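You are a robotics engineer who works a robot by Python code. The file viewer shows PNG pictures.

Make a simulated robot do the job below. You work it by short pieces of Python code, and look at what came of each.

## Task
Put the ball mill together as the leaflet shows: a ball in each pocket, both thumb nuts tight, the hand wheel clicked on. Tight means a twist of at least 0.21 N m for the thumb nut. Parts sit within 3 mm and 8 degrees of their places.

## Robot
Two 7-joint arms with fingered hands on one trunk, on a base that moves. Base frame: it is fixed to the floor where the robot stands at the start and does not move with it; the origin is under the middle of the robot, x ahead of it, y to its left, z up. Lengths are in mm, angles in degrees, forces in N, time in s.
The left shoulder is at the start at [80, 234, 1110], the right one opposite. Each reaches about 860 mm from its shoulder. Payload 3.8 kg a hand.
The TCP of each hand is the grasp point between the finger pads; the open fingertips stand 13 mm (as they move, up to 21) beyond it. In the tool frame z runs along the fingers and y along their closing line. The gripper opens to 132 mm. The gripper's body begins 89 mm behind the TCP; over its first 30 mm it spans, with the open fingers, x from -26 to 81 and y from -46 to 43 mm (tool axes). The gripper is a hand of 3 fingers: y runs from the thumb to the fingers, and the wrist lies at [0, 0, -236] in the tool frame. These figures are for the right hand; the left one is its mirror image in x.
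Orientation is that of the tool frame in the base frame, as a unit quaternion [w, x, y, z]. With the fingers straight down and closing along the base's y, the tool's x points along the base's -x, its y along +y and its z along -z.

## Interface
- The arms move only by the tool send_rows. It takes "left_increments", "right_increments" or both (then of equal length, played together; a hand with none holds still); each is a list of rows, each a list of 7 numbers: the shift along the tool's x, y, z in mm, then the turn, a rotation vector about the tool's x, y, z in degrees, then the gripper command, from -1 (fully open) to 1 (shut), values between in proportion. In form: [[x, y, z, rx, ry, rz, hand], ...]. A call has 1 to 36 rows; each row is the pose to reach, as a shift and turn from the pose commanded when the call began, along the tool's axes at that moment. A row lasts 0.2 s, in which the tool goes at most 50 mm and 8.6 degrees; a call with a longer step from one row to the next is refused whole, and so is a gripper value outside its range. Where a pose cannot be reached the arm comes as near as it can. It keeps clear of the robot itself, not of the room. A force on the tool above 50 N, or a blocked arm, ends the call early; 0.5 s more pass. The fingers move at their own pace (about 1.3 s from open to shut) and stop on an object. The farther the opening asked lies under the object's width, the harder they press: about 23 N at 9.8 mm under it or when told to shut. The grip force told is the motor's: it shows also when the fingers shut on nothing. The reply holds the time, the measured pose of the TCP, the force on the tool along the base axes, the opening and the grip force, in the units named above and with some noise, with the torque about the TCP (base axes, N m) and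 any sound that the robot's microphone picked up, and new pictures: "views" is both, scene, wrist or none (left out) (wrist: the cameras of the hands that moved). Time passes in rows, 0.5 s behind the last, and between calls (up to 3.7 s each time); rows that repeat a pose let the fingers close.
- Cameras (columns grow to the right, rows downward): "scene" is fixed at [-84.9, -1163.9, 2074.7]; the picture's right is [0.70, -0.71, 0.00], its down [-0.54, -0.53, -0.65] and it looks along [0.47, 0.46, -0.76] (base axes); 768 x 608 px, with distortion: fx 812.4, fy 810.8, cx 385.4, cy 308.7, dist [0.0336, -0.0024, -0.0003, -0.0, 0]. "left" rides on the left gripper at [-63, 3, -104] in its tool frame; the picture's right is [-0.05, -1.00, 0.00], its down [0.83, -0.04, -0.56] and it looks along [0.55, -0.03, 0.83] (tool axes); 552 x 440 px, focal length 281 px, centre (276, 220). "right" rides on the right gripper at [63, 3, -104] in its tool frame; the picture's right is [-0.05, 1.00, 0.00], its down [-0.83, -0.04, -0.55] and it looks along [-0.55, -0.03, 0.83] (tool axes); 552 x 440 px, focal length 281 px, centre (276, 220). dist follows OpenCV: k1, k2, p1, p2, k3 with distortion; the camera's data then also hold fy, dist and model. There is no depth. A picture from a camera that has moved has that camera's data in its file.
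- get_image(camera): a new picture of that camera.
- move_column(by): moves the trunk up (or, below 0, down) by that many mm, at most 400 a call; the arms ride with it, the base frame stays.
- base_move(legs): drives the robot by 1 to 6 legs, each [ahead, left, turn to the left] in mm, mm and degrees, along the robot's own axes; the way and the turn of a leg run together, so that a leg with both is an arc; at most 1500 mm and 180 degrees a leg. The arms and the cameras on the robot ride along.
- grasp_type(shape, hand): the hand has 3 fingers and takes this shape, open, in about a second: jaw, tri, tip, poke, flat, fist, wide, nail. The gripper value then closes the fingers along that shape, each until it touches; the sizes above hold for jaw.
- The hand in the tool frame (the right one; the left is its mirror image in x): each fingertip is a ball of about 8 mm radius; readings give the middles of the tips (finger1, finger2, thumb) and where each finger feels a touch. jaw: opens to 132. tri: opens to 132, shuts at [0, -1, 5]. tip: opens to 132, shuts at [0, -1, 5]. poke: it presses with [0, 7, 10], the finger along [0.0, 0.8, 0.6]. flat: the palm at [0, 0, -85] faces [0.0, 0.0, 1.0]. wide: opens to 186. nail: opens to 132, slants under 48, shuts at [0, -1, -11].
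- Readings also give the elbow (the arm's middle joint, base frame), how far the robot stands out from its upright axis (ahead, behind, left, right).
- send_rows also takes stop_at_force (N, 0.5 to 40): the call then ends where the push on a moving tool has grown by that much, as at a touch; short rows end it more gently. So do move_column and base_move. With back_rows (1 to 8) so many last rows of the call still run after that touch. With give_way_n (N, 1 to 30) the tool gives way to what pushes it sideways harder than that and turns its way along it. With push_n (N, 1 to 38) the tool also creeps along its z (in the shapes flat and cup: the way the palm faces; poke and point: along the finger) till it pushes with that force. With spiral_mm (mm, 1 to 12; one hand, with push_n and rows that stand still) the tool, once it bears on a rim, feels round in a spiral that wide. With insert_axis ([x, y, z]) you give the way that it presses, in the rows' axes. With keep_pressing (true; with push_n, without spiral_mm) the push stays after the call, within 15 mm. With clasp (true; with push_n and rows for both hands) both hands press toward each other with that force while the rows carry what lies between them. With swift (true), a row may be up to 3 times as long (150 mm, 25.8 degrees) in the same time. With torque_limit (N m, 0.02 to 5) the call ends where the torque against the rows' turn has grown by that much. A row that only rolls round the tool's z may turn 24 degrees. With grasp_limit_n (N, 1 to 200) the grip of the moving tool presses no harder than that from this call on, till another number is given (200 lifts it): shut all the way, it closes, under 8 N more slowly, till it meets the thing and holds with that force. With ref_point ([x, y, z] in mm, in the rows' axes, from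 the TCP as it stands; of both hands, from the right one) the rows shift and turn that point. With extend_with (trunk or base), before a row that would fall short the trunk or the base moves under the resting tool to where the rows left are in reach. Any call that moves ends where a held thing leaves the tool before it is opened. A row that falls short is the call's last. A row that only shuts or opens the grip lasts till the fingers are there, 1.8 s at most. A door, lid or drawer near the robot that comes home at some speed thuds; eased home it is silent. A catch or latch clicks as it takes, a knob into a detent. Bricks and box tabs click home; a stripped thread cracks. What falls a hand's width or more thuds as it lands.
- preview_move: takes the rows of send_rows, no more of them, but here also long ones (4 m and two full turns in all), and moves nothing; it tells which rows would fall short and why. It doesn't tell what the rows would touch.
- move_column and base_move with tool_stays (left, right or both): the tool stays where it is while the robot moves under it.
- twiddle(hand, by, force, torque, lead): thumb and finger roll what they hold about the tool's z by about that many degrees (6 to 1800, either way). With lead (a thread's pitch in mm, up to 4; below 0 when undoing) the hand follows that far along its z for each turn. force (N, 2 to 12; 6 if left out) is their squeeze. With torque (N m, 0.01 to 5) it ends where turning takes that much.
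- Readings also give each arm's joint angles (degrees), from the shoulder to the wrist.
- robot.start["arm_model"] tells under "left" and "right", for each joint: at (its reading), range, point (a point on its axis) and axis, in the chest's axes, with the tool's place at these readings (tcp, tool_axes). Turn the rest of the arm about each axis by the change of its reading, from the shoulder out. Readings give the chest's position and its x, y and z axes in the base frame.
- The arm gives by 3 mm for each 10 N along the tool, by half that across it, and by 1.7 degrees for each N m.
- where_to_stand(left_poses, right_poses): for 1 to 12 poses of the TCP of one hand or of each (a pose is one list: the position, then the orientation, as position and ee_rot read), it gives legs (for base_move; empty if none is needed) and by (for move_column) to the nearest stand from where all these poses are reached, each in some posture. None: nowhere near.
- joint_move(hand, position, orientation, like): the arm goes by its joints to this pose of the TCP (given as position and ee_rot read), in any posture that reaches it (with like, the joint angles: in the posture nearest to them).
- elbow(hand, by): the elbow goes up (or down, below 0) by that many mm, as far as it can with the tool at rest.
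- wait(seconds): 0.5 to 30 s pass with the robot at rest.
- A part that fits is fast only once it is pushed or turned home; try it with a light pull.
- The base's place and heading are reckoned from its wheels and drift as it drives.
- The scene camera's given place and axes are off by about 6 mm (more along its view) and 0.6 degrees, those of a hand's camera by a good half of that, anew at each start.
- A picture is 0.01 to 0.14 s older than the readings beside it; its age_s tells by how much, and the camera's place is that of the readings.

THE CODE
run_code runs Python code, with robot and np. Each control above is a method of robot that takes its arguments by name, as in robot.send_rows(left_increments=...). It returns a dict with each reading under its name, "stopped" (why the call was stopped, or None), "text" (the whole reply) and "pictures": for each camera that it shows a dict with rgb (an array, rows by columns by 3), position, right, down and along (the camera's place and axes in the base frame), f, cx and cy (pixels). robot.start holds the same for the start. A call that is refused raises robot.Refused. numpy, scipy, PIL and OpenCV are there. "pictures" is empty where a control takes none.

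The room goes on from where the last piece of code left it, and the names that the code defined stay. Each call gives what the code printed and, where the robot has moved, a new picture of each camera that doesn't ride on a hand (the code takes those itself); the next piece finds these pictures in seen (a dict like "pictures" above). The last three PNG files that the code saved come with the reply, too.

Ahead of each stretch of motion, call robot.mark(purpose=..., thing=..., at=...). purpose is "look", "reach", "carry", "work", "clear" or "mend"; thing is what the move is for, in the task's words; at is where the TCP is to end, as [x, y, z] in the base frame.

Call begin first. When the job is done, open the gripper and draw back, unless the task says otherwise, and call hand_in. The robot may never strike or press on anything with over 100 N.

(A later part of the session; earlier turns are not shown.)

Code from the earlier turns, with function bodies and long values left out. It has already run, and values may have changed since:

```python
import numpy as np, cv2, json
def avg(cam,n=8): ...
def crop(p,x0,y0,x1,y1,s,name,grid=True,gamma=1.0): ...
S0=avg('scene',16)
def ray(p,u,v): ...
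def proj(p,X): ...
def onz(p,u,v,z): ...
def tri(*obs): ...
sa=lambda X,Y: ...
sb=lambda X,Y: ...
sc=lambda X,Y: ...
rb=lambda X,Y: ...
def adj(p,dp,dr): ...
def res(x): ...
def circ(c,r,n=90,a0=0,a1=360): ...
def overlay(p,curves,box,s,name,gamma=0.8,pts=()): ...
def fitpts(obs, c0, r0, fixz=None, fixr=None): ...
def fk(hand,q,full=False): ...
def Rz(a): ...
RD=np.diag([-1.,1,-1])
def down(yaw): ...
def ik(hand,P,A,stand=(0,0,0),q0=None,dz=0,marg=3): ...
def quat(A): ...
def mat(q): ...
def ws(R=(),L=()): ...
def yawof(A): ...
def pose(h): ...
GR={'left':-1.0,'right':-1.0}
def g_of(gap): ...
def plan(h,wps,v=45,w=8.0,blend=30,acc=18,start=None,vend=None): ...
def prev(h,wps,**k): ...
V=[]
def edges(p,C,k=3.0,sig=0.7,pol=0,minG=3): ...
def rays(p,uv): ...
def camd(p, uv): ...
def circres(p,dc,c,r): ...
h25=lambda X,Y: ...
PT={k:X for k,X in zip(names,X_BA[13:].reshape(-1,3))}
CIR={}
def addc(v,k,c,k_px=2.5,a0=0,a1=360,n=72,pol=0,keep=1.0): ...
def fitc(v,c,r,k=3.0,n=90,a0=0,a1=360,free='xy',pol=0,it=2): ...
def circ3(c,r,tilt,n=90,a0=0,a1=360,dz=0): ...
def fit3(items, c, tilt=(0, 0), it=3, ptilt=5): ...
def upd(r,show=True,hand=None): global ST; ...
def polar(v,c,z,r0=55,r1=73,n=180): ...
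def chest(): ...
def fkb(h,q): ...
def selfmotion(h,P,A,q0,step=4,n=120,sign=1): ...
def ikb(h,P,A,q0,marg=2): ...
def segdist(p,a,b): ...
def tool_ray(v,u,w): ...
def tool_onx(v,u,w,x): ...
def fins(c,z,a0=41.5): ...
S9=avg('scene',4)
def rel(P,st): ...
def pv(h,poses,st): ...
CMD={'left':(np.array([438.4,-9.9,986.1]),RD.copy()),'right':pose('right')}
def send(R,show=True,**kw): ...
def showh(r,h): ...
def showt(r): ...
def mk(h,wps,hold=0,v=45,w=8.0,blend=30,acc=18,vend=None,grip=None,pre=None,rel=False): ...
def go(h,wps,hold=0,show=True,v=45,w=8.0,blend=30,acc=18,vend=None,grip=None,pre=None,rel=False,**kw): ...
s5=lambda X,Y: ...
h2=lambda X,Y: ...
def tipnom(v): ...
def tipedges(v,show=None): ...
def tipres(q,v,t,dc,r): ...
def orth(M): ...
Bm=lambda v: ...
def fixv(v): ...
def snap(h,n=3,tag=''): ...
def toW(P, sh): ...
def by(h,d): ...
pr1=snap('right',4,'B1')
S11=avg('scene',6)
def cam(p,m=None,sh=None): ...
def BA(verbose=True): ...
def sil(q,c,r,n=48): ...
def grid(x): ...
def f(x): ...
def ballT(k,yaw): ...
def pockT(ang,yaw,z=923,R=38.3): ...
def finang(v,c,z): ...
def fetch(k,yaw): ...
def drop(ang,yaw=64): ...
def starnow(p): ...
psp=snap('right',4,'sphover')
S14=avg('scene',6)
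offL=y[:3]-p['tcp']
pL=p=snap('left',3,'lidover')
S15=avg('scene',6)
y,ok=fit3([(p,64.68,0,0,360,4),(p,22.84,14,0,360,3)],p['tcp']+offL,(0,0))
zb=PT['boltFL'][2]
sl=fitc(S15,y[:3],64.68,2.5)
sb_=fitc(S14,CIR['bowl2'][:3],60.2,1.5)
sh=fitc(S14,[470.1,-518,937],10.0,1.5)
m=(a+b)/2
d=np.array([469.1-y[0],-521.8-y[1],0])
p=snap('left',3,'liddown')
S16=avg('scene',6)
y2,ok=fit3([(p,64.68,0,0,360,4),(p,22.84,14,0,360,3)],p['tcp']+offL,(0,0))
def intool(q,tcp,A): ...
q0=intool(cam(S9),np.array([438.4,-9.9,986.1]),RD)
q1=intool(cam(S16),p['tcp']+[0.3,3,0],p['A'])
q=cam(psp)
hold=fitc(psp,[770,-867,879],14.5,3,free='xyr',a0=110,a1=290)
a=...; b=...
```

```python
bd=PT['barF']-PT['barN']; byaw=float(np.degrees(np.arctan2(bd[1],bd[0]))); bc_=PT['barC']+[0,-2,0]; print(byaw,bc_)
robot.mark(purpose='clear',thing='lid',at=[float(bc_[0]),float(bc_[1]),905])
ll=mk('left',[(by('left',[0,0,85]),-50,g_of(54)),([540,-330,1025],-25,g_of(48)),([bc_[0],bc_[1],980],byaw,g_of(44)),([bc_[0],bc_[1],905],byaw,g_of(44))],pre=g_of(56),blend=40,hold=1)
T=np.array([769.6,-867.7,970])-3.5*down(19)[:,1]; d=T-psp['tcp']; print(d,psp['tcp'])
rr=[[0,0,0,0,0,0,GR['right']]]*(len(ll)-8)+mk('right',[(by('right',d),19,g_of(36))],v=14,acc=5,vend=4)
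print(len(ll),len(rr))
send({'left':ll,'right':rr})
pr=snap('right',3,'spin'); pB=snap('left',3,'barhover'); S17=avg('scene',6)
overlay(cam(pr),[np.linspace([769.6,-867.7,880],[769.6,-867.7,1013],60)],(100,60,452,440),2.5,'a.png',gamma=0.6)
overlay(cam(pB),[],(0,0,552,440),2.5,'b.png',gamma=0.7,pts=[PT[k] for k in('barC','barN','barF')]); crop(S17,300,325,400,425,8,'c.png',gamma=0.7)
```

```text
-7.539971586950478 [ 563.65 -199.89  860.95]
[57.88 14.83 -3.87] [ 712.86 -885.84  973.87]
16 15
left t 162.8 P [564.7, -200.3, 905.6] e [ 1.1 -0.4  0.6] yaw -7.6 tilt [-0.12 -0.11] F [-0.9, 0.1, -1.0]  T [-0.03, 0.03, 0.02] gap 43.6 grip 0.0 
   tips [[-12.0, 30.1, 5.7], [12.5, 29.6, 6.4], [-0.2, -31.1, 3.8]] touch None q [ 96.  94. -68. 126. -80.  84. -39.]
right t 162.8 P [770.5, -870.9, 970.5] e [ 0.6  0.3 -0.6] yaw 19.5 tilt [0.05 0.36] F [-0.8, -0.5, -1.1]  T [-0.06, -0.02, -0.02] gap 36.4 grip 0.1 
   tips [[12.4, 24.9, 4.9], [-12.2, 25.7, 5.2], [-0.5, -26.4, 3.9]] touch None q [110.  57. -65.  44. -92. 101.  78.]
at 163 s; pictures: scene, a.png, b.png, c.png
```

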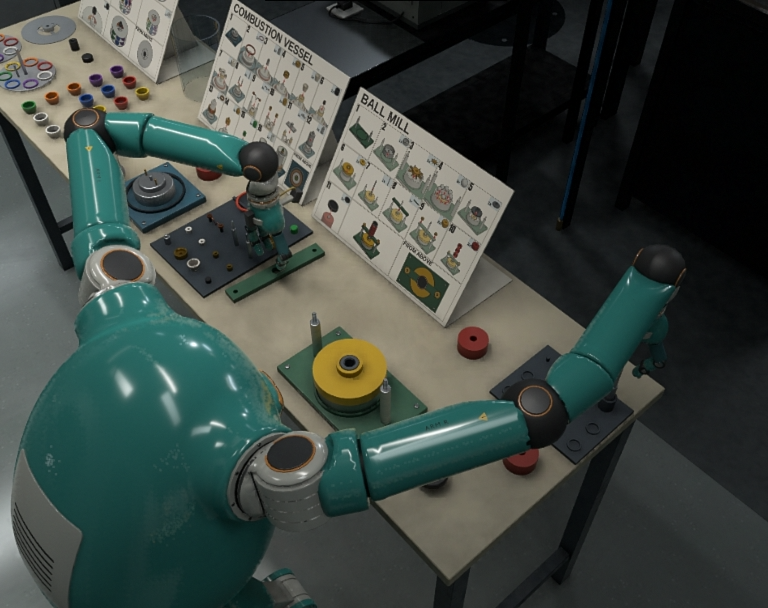

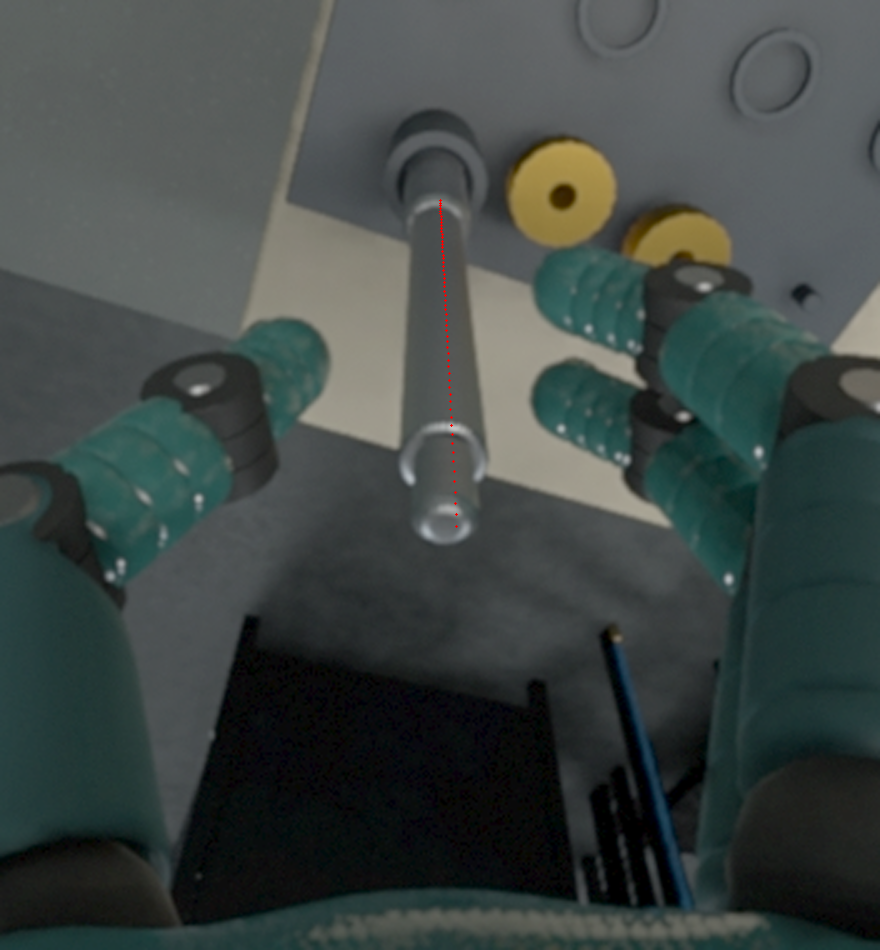

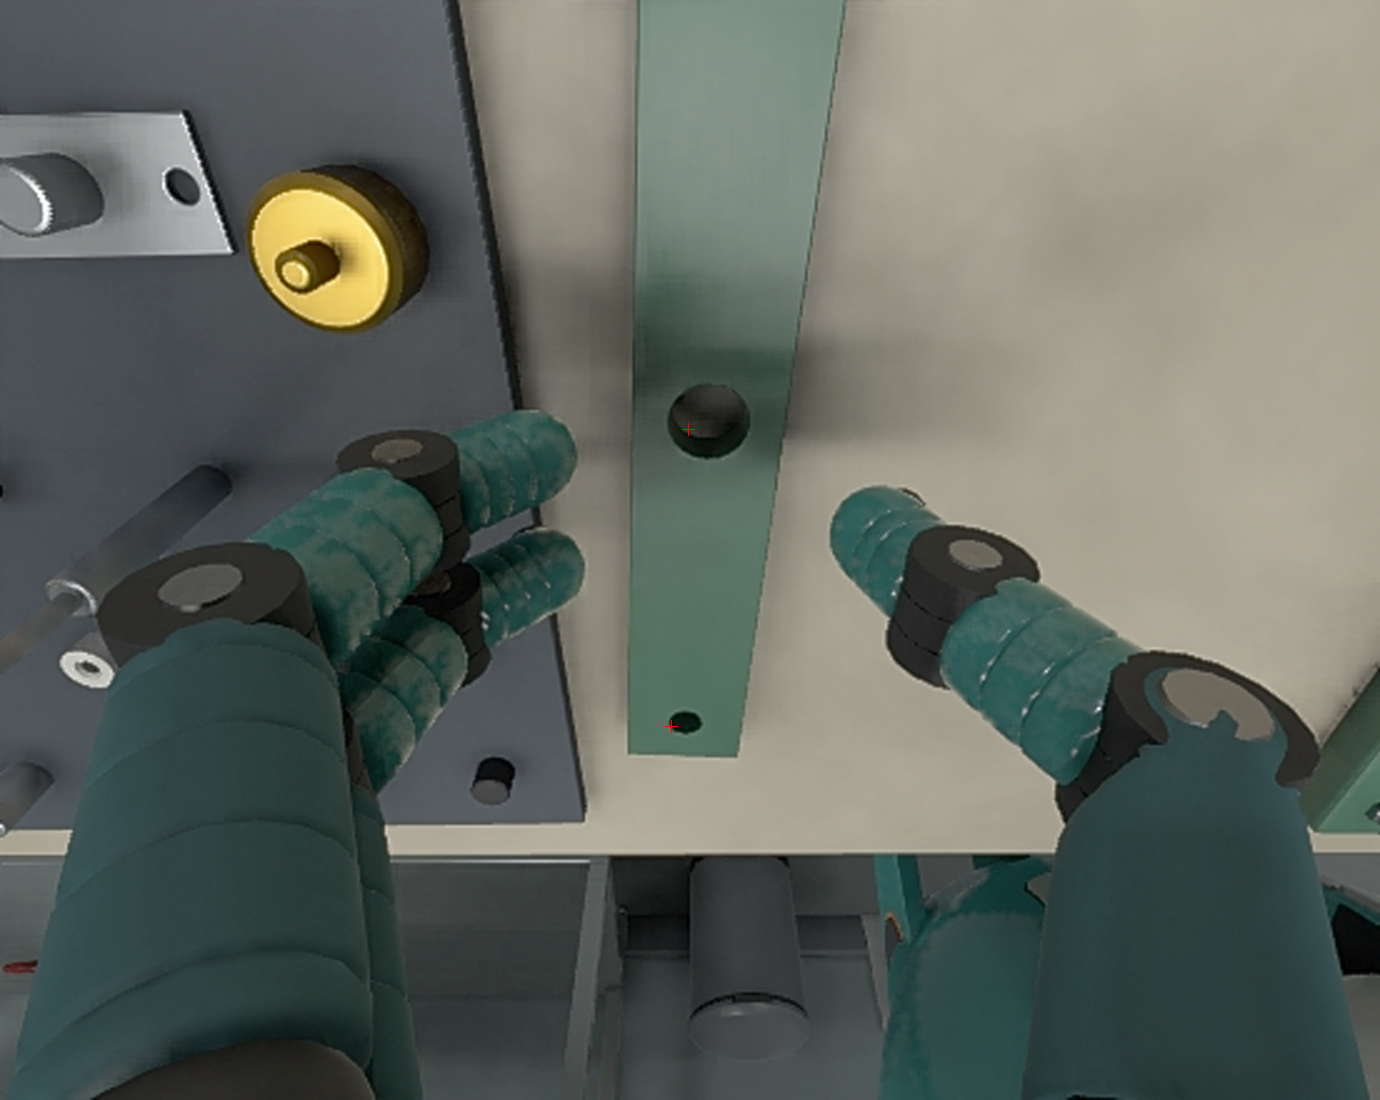

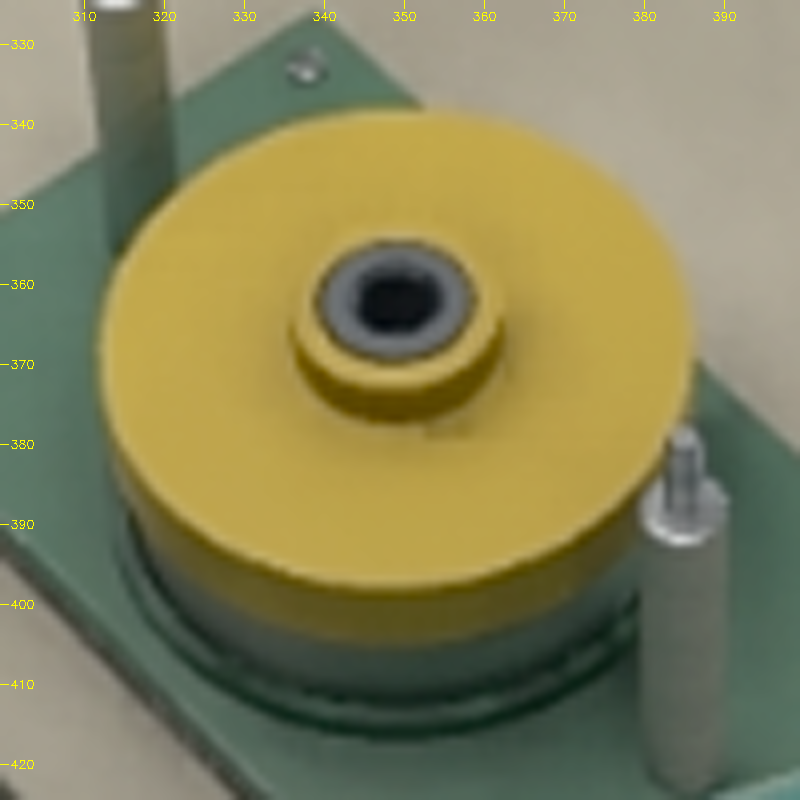

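```python
robot.mark(purpose='reach',thing='spindle',at=[770.7,-871,970])
r=send({'right':[[0,-0.7,0,0,0,0,GR['right']],[0,-0.7,0,0,0,0,1.0],[0,-0.7,0,0,0,0,1.0]]},grasp_limit_n=12)
pr=snap('right',3,'spgrip'); crop(pr,180,90,380,300,5,'a.png',gamma=0.6)
```

```text
right t 164.8 P [772.6, -870.2, 969.2] e [ 2.5  1.6 -1.9] yaw 19.5 tilt [-0.06  0.34] F [-0.9, -0.8, 0.9] [-0.22, 0.17, 0.33] T [-0.03, -0.01, 0.03] gap 4.5 grip 10.7 
   tips [[11.9, 13.2, 4.2], [-12.6, 4.7, 6.4], [0.0, -11.9, 3.5]] touch [[10.2, 5.2, 6.4], None, [4.8, -4.8, 4.0]] q [110.  57. -65.  43. -92. 101.  78.]
at 165 s; pictures: scene, a.png
```

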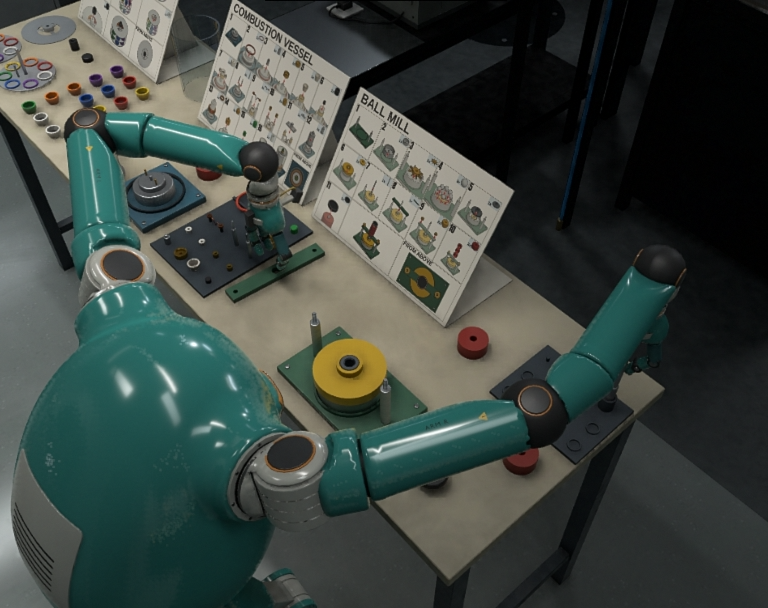

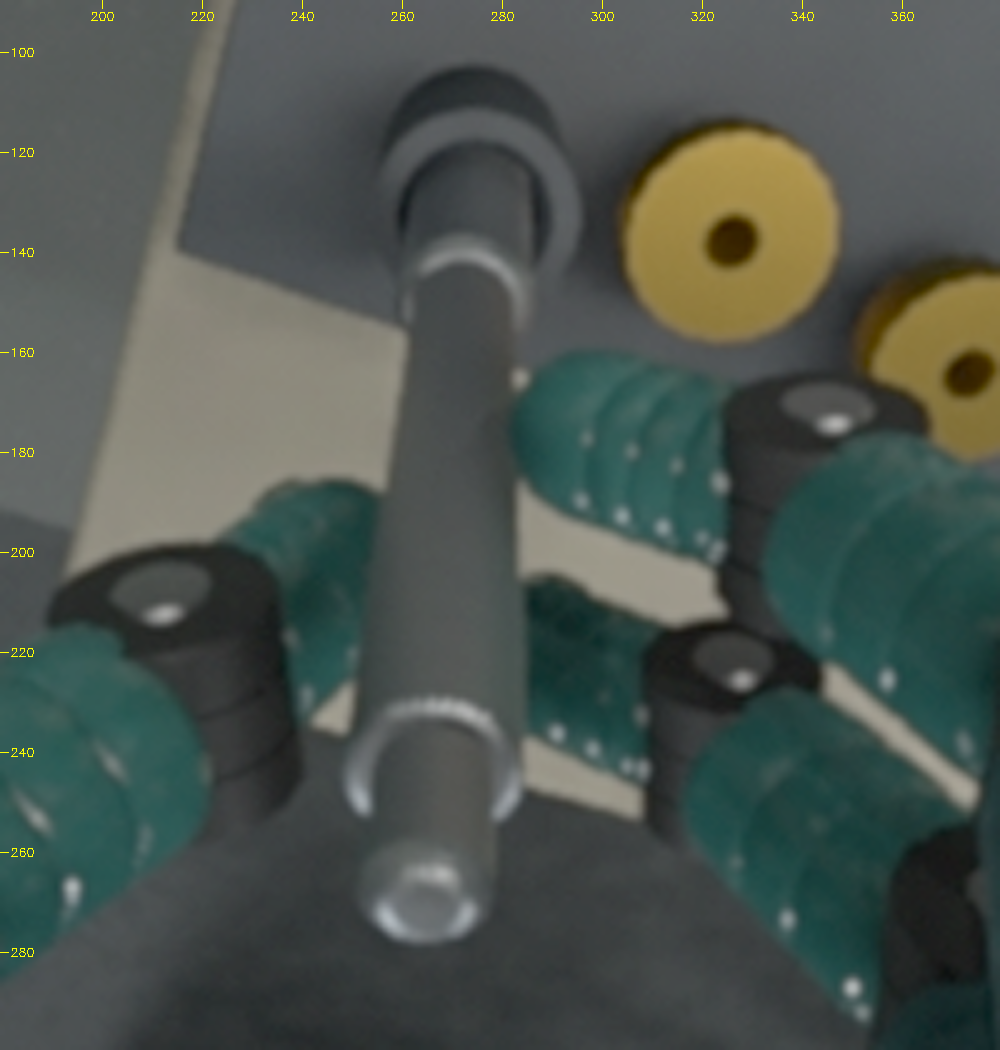

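```python
pin_=[v for v in V if v['tag']=='spin'][0]
top=tri((cam(psp),240+203/6,160+1252/6),(cam(pin_),100+444/2.5,60+526/2.5)); sh=tri((cam(psp),240+200/6,160+1095/6),(cam(pin_),100+443/2.5,60+463/2.5))
print(top,sh, pin_['A'].T@(top[0]-pin_['tcp']),pin_['A'].T@(sh[0]-pin_['tcp']))
for z in (874,879,884,889):
    print(z,fitc(psp,onz(cam(psp),272,204.5,z),13.7,2.5,free='xyr',a0=110,a1=290),fitc(pr,onz(cam(pr),276,130,z),13.7,2.5,free='xyr',a0=110,a1=290))
for nm,a,b in (('nut2',(240+453/6,160+282/6),(180+731/5,90+242/5)),('corner',(555/2.5,510/2.5),(180+177/5,90+250/5))):
    print(nm,tri((cam(psp),*a),(cam(pr),*b)))
print('nut1',tri((cam(pr1),*h25(554,593)),(cam(pr),180+968/5,90+373/5)))
print(pr['tcp'],pin_['tcp'],psp['tcp'])
```

```text
(array([ 767.67, -870.01, 1015.42]), array([0.08, 0.08])) (array([ 767.44, -870.09, 1003.14]), array([0.05, 0.05])) [  2.54   1.5  -42.73] [  2.83   1.42 -30.45]
874 (array([ 770.3 , -869.55,  874.  ]), 14.79, 84) (array([ 765.85, -869.09,  874.  ]), 14.89, 79)
879 (array([ 767.42, -870.39,  879.  ]), 14.43, 84) (array([ 764.41, -869.57,  879.  ]), 14.5, 80)
884 (array([ 764.53, -871.24,  884.  ]), 14.08, 84) (array([ 763.01, -870.06,  884.  ]), 14.16, 79)
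889 (array([ 761.66, -872.09,  889.  ]), 13.73, 84) (array([ 761.56, -870.55,  889.  ]), 13.76, 81)
nut2 (array([ 758.01, -834.04,  877.96]), array([0.78, 0.78]))
corner (array([ 787.85, -911.44,  860.28]), array([0.41, 0.41]))
nut1 (array([ 766.84, -790.13,  878.02]), array([0.83, 0.83]))
[ 770.46 -869.78  970.15] [ 770.62 -870.29  972.69] [ 712.86 -885.84  973.87]
at 165 s; pictures: none, as the robot has not moved
```

```python
robot.mark(purpose='mend',thing='spindle',at=[764.5,-873.5,970])
g=g_of(24)
r=send({'right':[[0,0,0,0,0,0,g],[3.5,-1,0,0,0,0,g],[6.8,-2,0,0,0,0,g],[6.8,-2,0,0,0,0,g],[6.8,-2,0,0,0,0,1.0],[6.8,-2,0,0,0,0,1.0]]},grasp_limit_n=12)
pr=snap('right',3,'spgrip2'); crop(pr,180,90,380,310,5,'a.png',gamma=0.6)
```

```text
right t 168.3 P [766.7, -875.8, 969.6] e [ 2.4  0.1 -1.5] yaw 19.5 tilt [-0.06  0.34] F [-0.9, 0.5, -0.1] [-0.14, 0.06, 0.07] T [-0.04, 0.03, 0.0] gap 0.7 grip 12.1 
   tips [[12.9, 5.8, 3.9], [-12.3, 4.9, 3.1], [0.2, -4.9, 2.0]] touch [[5.9, 8.0, 3.1], [-5.7, 7.4, 0.9], [-1.0, 1.6, 2.5]] q [109.  59. -65.  46. -92. 101.  79.]
at 168 s; pictures: scene, a.png
```

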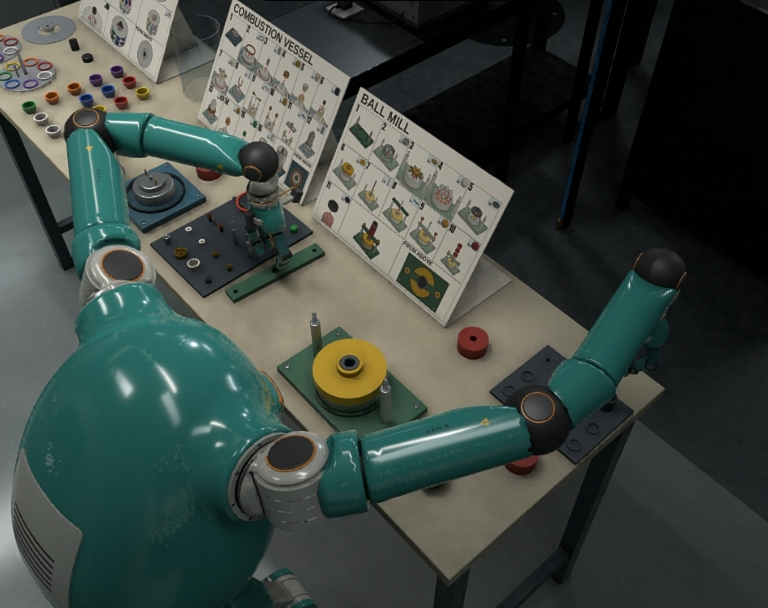

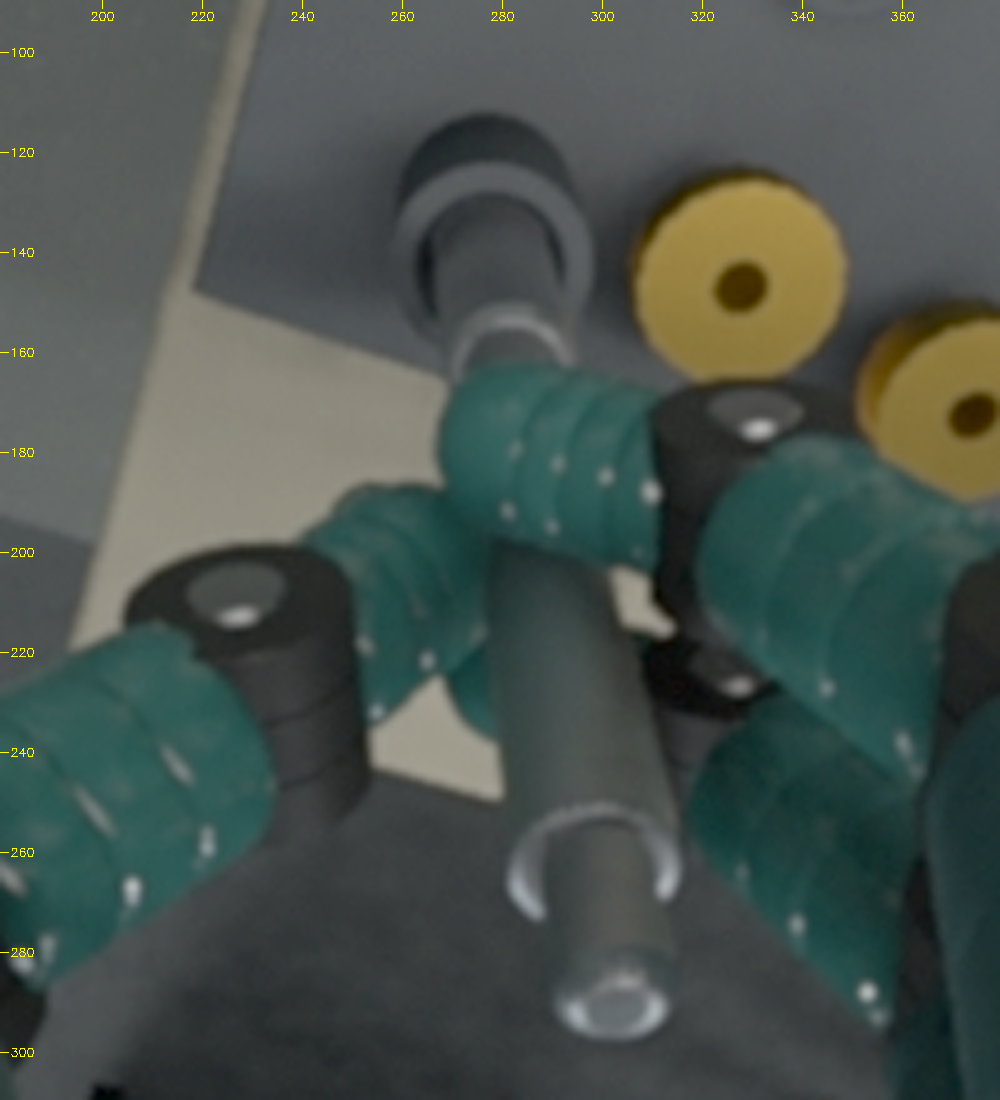

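```python
g=g_of(26)
r=send({'right':[[0,0,2,0,0,0,1.0],[0,-1,5,0,0,0,g],[0,-2,8,0,0,0,g],[0,-2,8,0,0,0,g],[-2.5,0.5,5,0,0,0,g],[-5.3,2.8,1,0,0,0,g],[-5.3,2.8,1,0,0,0,g]]})
pr=snap('right',3,'spfree'); crop(pr,180,90,380,310,5,'a.png',gamma=0.6); crop(avg('scene',3),470,320,680,480,5,'b.png',gamma=0.7)
```

```text
right t 170.2 P [771.2, -870.0, 968.3] e [ 2.8  1.6 -1.8] yaw 19.5 tilt [-0.04  0.23] F [0.3, -0.1, -2.2]  T [-0.06, -0.01, -0.03] gap 29.1 grip 0.1 
   tips [[12.0, 25.7, 6.7], [-12.4, 25.4, 5.9], [0.0, -22.8, 3.6]] touch [[5.3, 25.5, 6.2], [-6.0, 26.5, 4.4], None] q [109.  57. -65.  44. -92. 101.  78.]
at 171 s; pictures: scene, a.png, b.png
```

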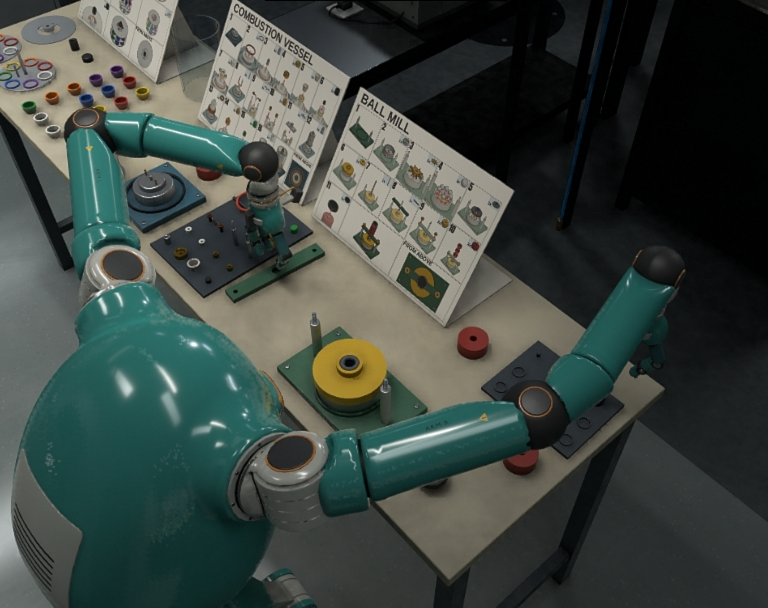

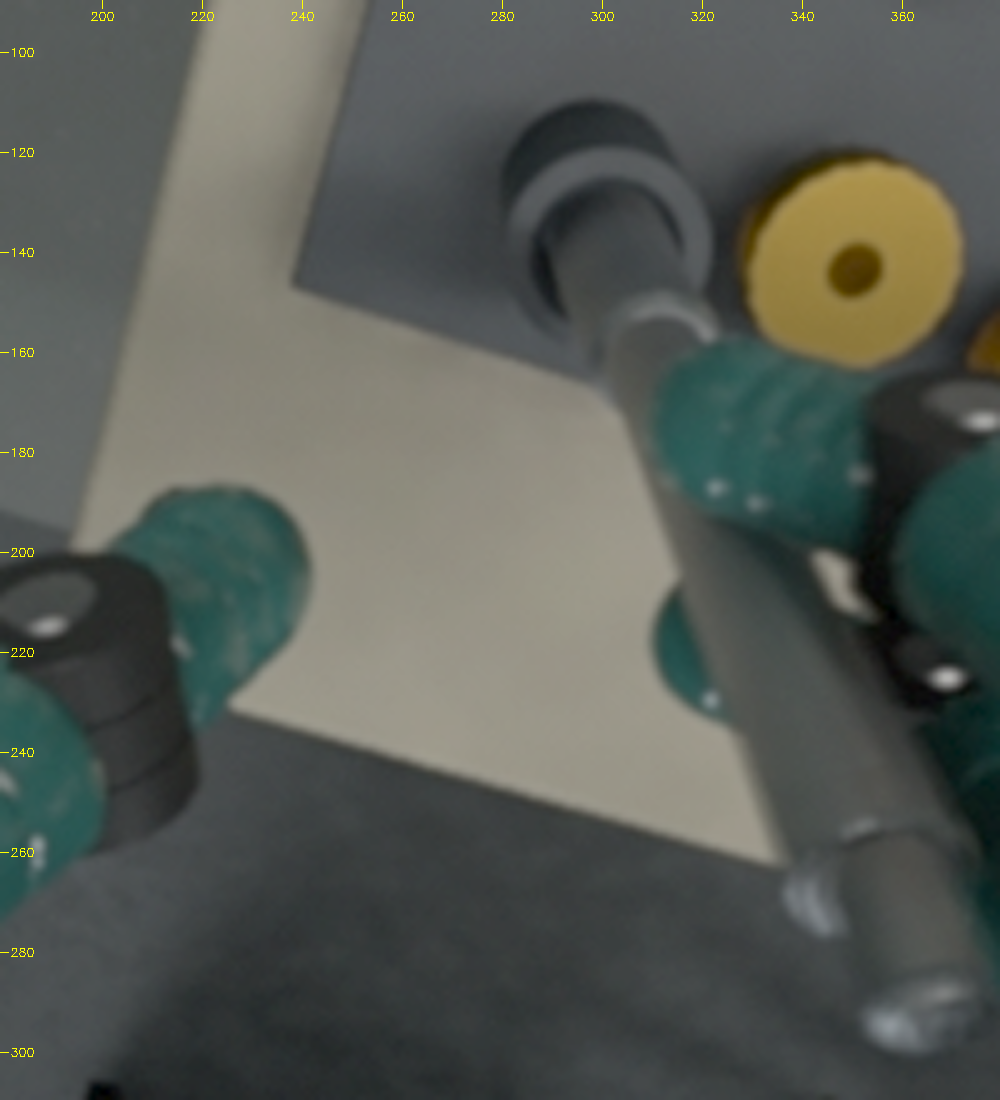

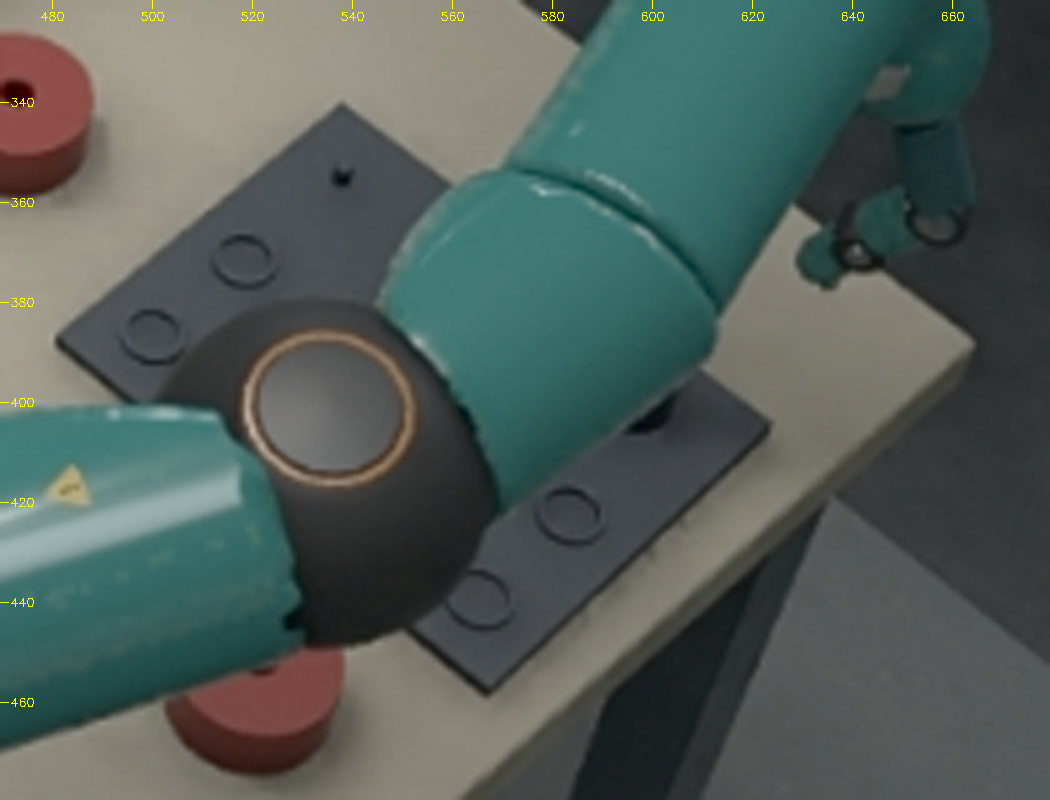

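```python
h=fitc(pr,onz(cam(pr),301.3,139.5,884),14.1,2.5,free='xyr',a0=110,a1=290); ht=pr['A'].T@(h[0]-pr['tcp']); print(h,ht)
d=pr['A']@np.array([ht[0]-0,ht[1]-26,0]); print(d); assert np.linalg.norm(d)<12
robot.mark(purpose='carry',thing='spindle',at=[493,-533,1035])
go('right',[(by('right',d+[0,0,3]),None),(by('right',d+[0,0,14]),None),(by('right',d+[-2,0,45]),None)],v=10,acc=4,blend=3,hold=1)
pr=snap('right',3,'splift'); crop(pr,200,80,420,320,4.5,'a.png',gamma=0.6); crop(avg('scene',3),470,290,680,480,5,'b.png',gamma=0.7)
```

```text
(array([ 762.91, -851.18,  884.  ]), 14.45, 82) [ 1.36 19.66 85.16]
[ 0.83 -6.43 -0.01]
right t 172.6 P [769.7, -877.4, 1014.9] e [ 2.4  0.6 -0.2] yaw 19.5 tilt [-0.04  0.23] F [0.7, -0.2, -1.7]  T [-0.06, -0.01, -0.01] gap 27.0 grip 0.1 
   tips [[11.6, 21.2, 5.6], [-11.8, 20.2, 5.4], [0.0, -22.8, 3.6]] touch [[6.3, 21.3, 5.4], [-6.2, 21.6, 4.3], None] q [115.  56. -66.  38. -93. 105.  74.]
at 173 s; pictures: scene, a.png, b.png
```

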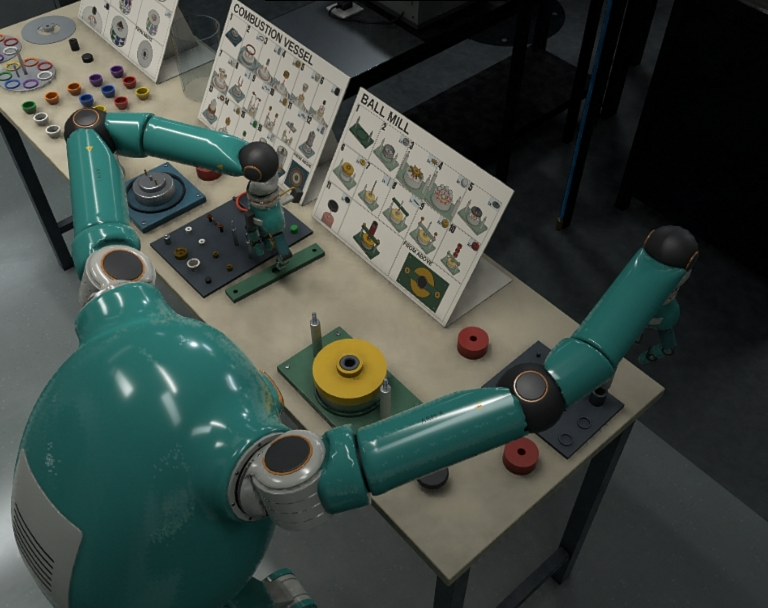

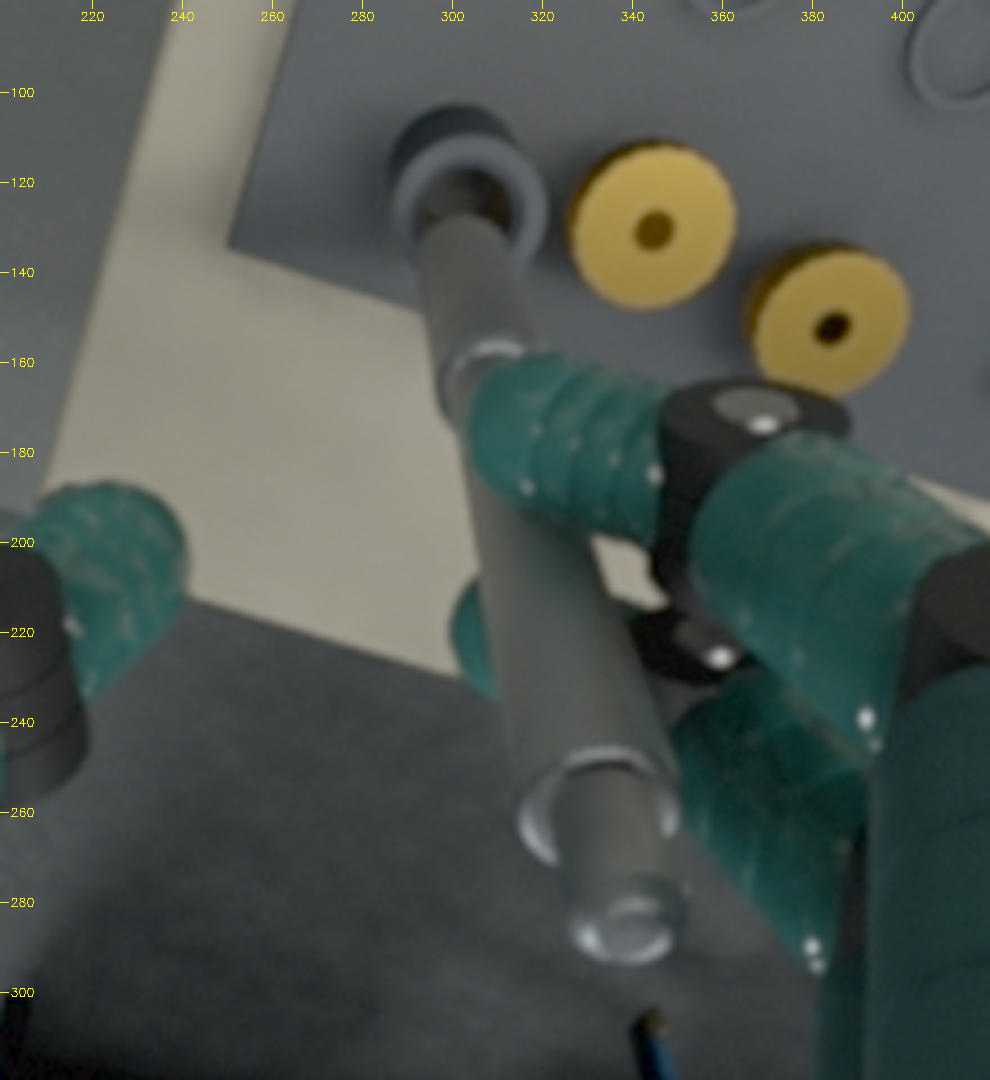

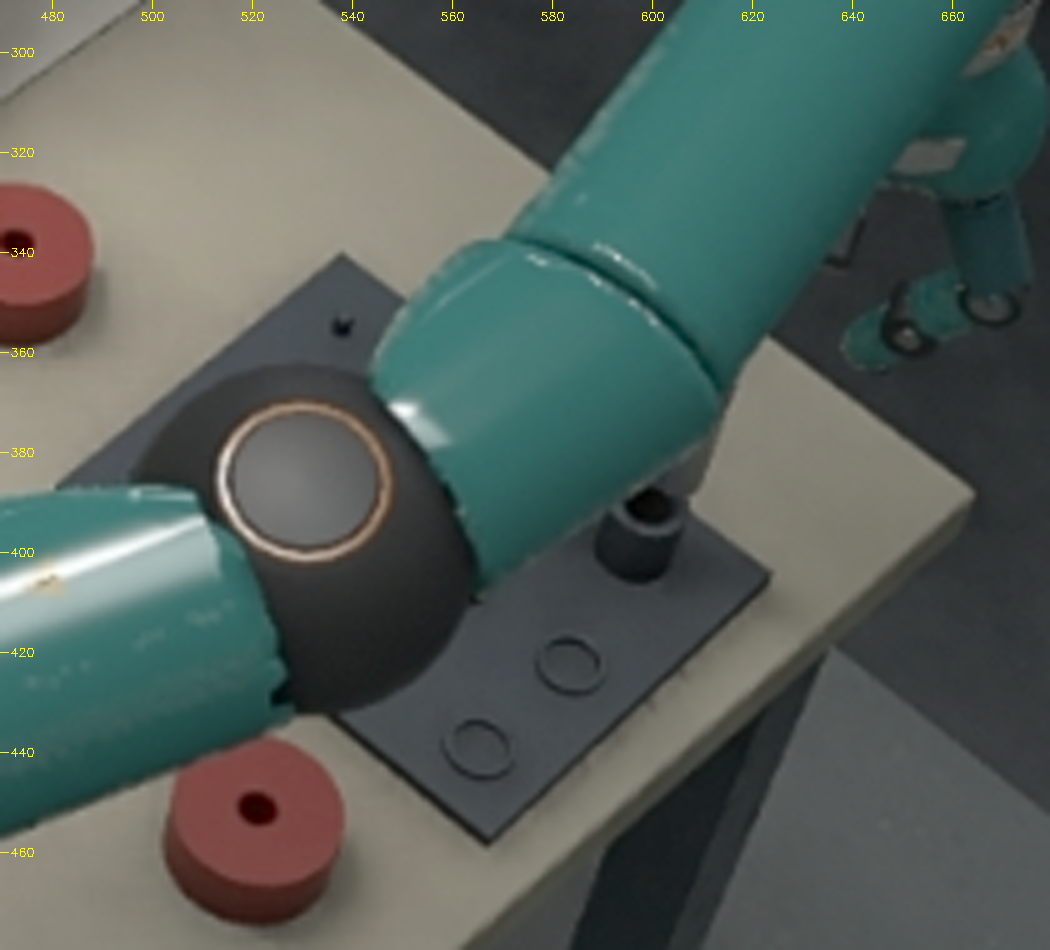

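```python
HC=np.array([469.3,-521.8]); T=np.r_[HC-21*down(64)[:2,1],1064]
go('right',[([720,-820,1060],25),([590,-580,1080],58),(T+[0,0,14],64),(T,64)],v=34,w=6,acc=7,vend=5,blend=45,hold=2)
pr=snap('right',4,'spover'); S18=avg('scene',6)
hub=fitc(pr,[*HC,937],22.84,4,free='xyz'); lid=fitc(pr,[*HC,923],64.68,4,free='xyz'); print(pr['tcp'],hub,lid)
overlay(cam(pr),[circ(hub[0],22.84)],(230,70,380,310),5,'a.png',gamma=0.6); crop(S18,300,240,400,425,6,'b.png',gamma=0.7)
```

```text
right t 177.7 P [487.7, -532.8, 1064.3] e [-0.5 -1.8  0.3] yaw 64.2 tilt [-0.12  0.19] F [-0.5, 0.7, -2.0] [0.41, 0.14, -1.8] T [-0.02, -0.02, 0.01] gap 26.7 grip 0.1 
   tips [[12.1, 21.0, 6.0], [-12.0, 20.5, 5.2], [0.0, -22.8, 3.6]] touch [[6.2, 20.9, 4.4], [-6.2, 22.4, 4.9], None] q [134.  53. -68. 115. -60.  96. 117.]
[ 486.7  -532.78 1066.58] (array([ 470.93, -521.92,  938.42]), 22.84, 58) (array([ 470.77, -522.07,  925.8 ]), 64.68, 81)
at 179 s; pictures: scene, a.png, b.png
```

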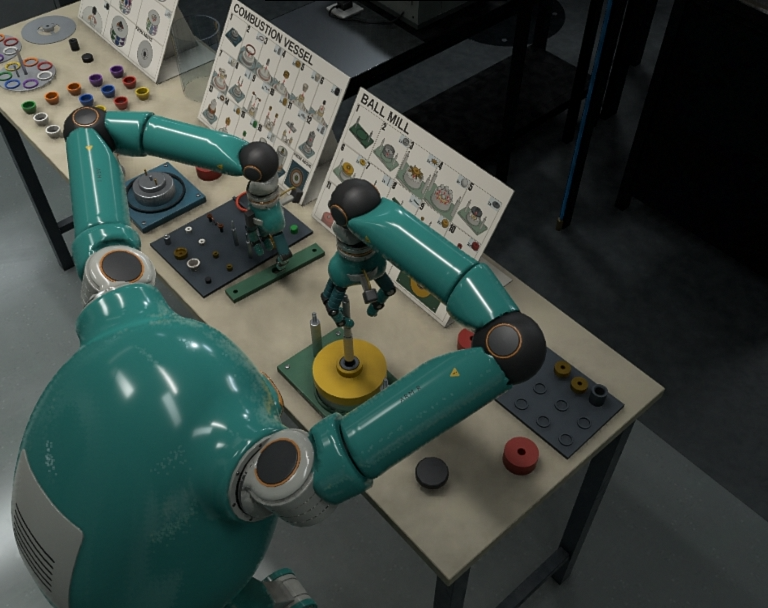

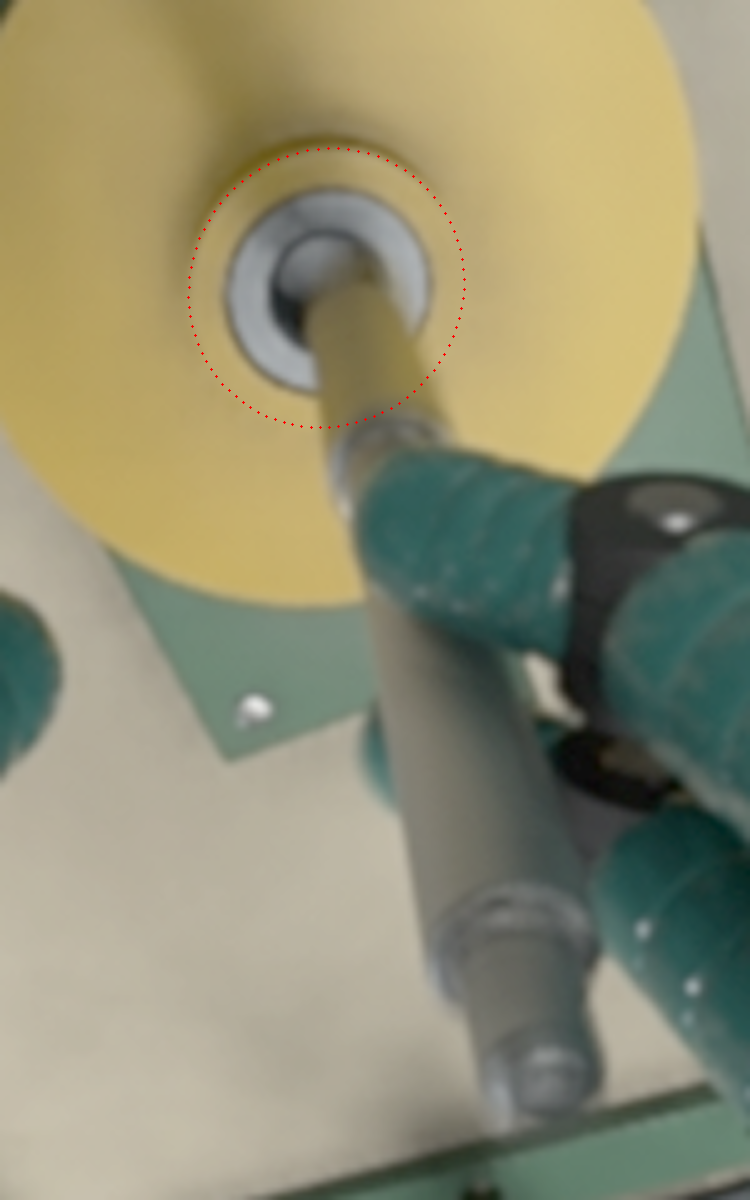

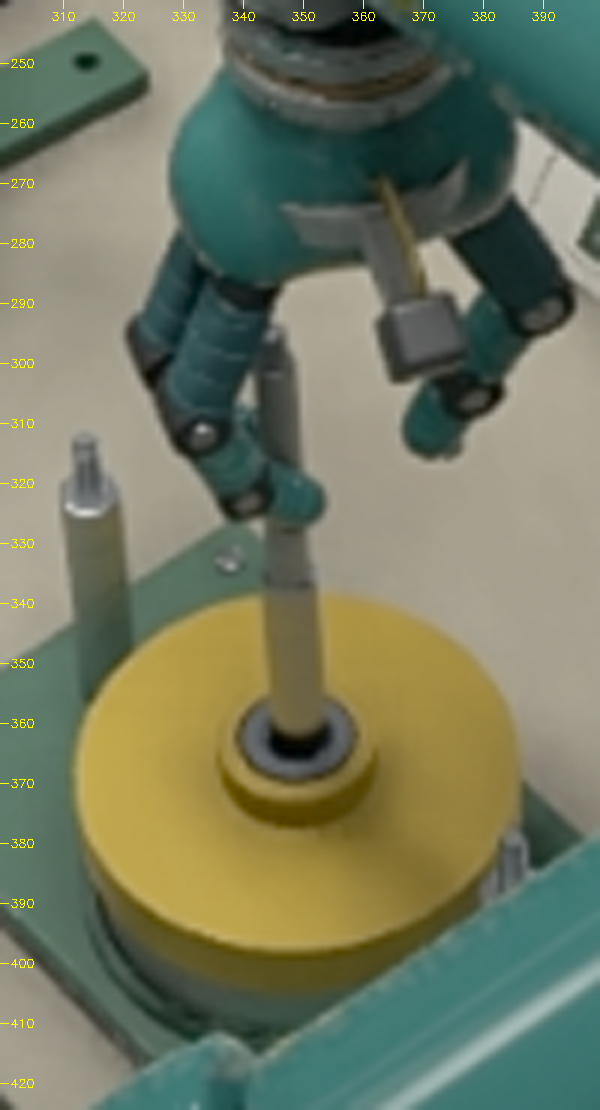

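```python
print(CMD, GR)
pr=snap('right',4,'spover2')
S19=avg('scene',4)
crop(pr,0,0,552,440,2,'a.png')
print(pr['tcp'])
```

```text
{'left': (array([ 563.65, -199.89,  905.  ]), array([[-0.99,  0.13,  0.  ],
       [ 0.13,  0.99,  0.  ],
       [-0.  ,  0.  , -1.  ]])), 'right': (array([ 488.17, -531.01, 1064.  ]), array([[-0.44, -0.9 , -0.  ],
       [-0.9 ,  0.44,  0.  ],
       [-0.  ,  0.  , -1.  ]]))} {'left': 0.333, 'right': 0.606}
[ 486.71 -532.76 1066.58]
at 180 s; pictures: a.png
```

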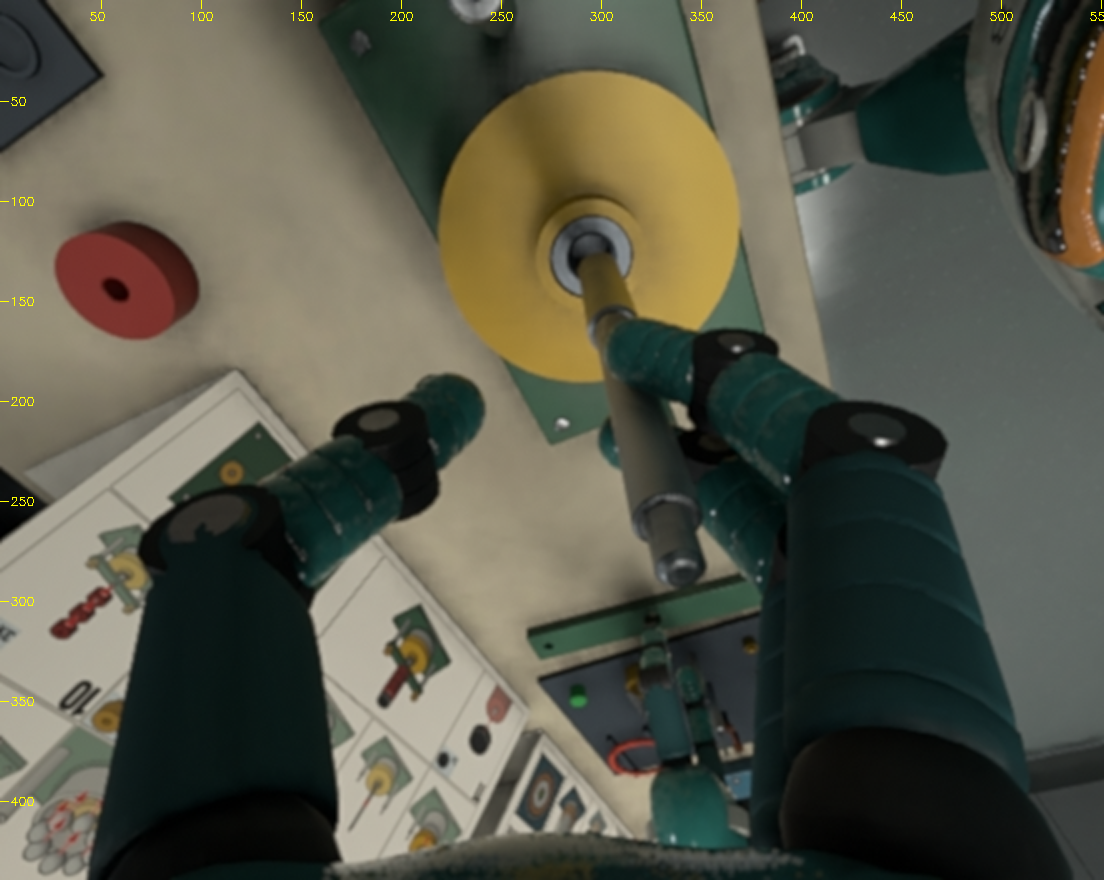

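```python
crop(pr,255,85,345,185,10,'a.png',gamma=0.7)
u=proj(cam(S19),[470,-519,980]); print(u)
x0,y0=int(u[0])-50,int(u[1])-55
crop(S19,x0,y0,x0+100,y0+100,10,'b.png',gamma=0.8)
```

```text
[348.97 347.82]
at 180 s; pictures: a.png, b.png
```

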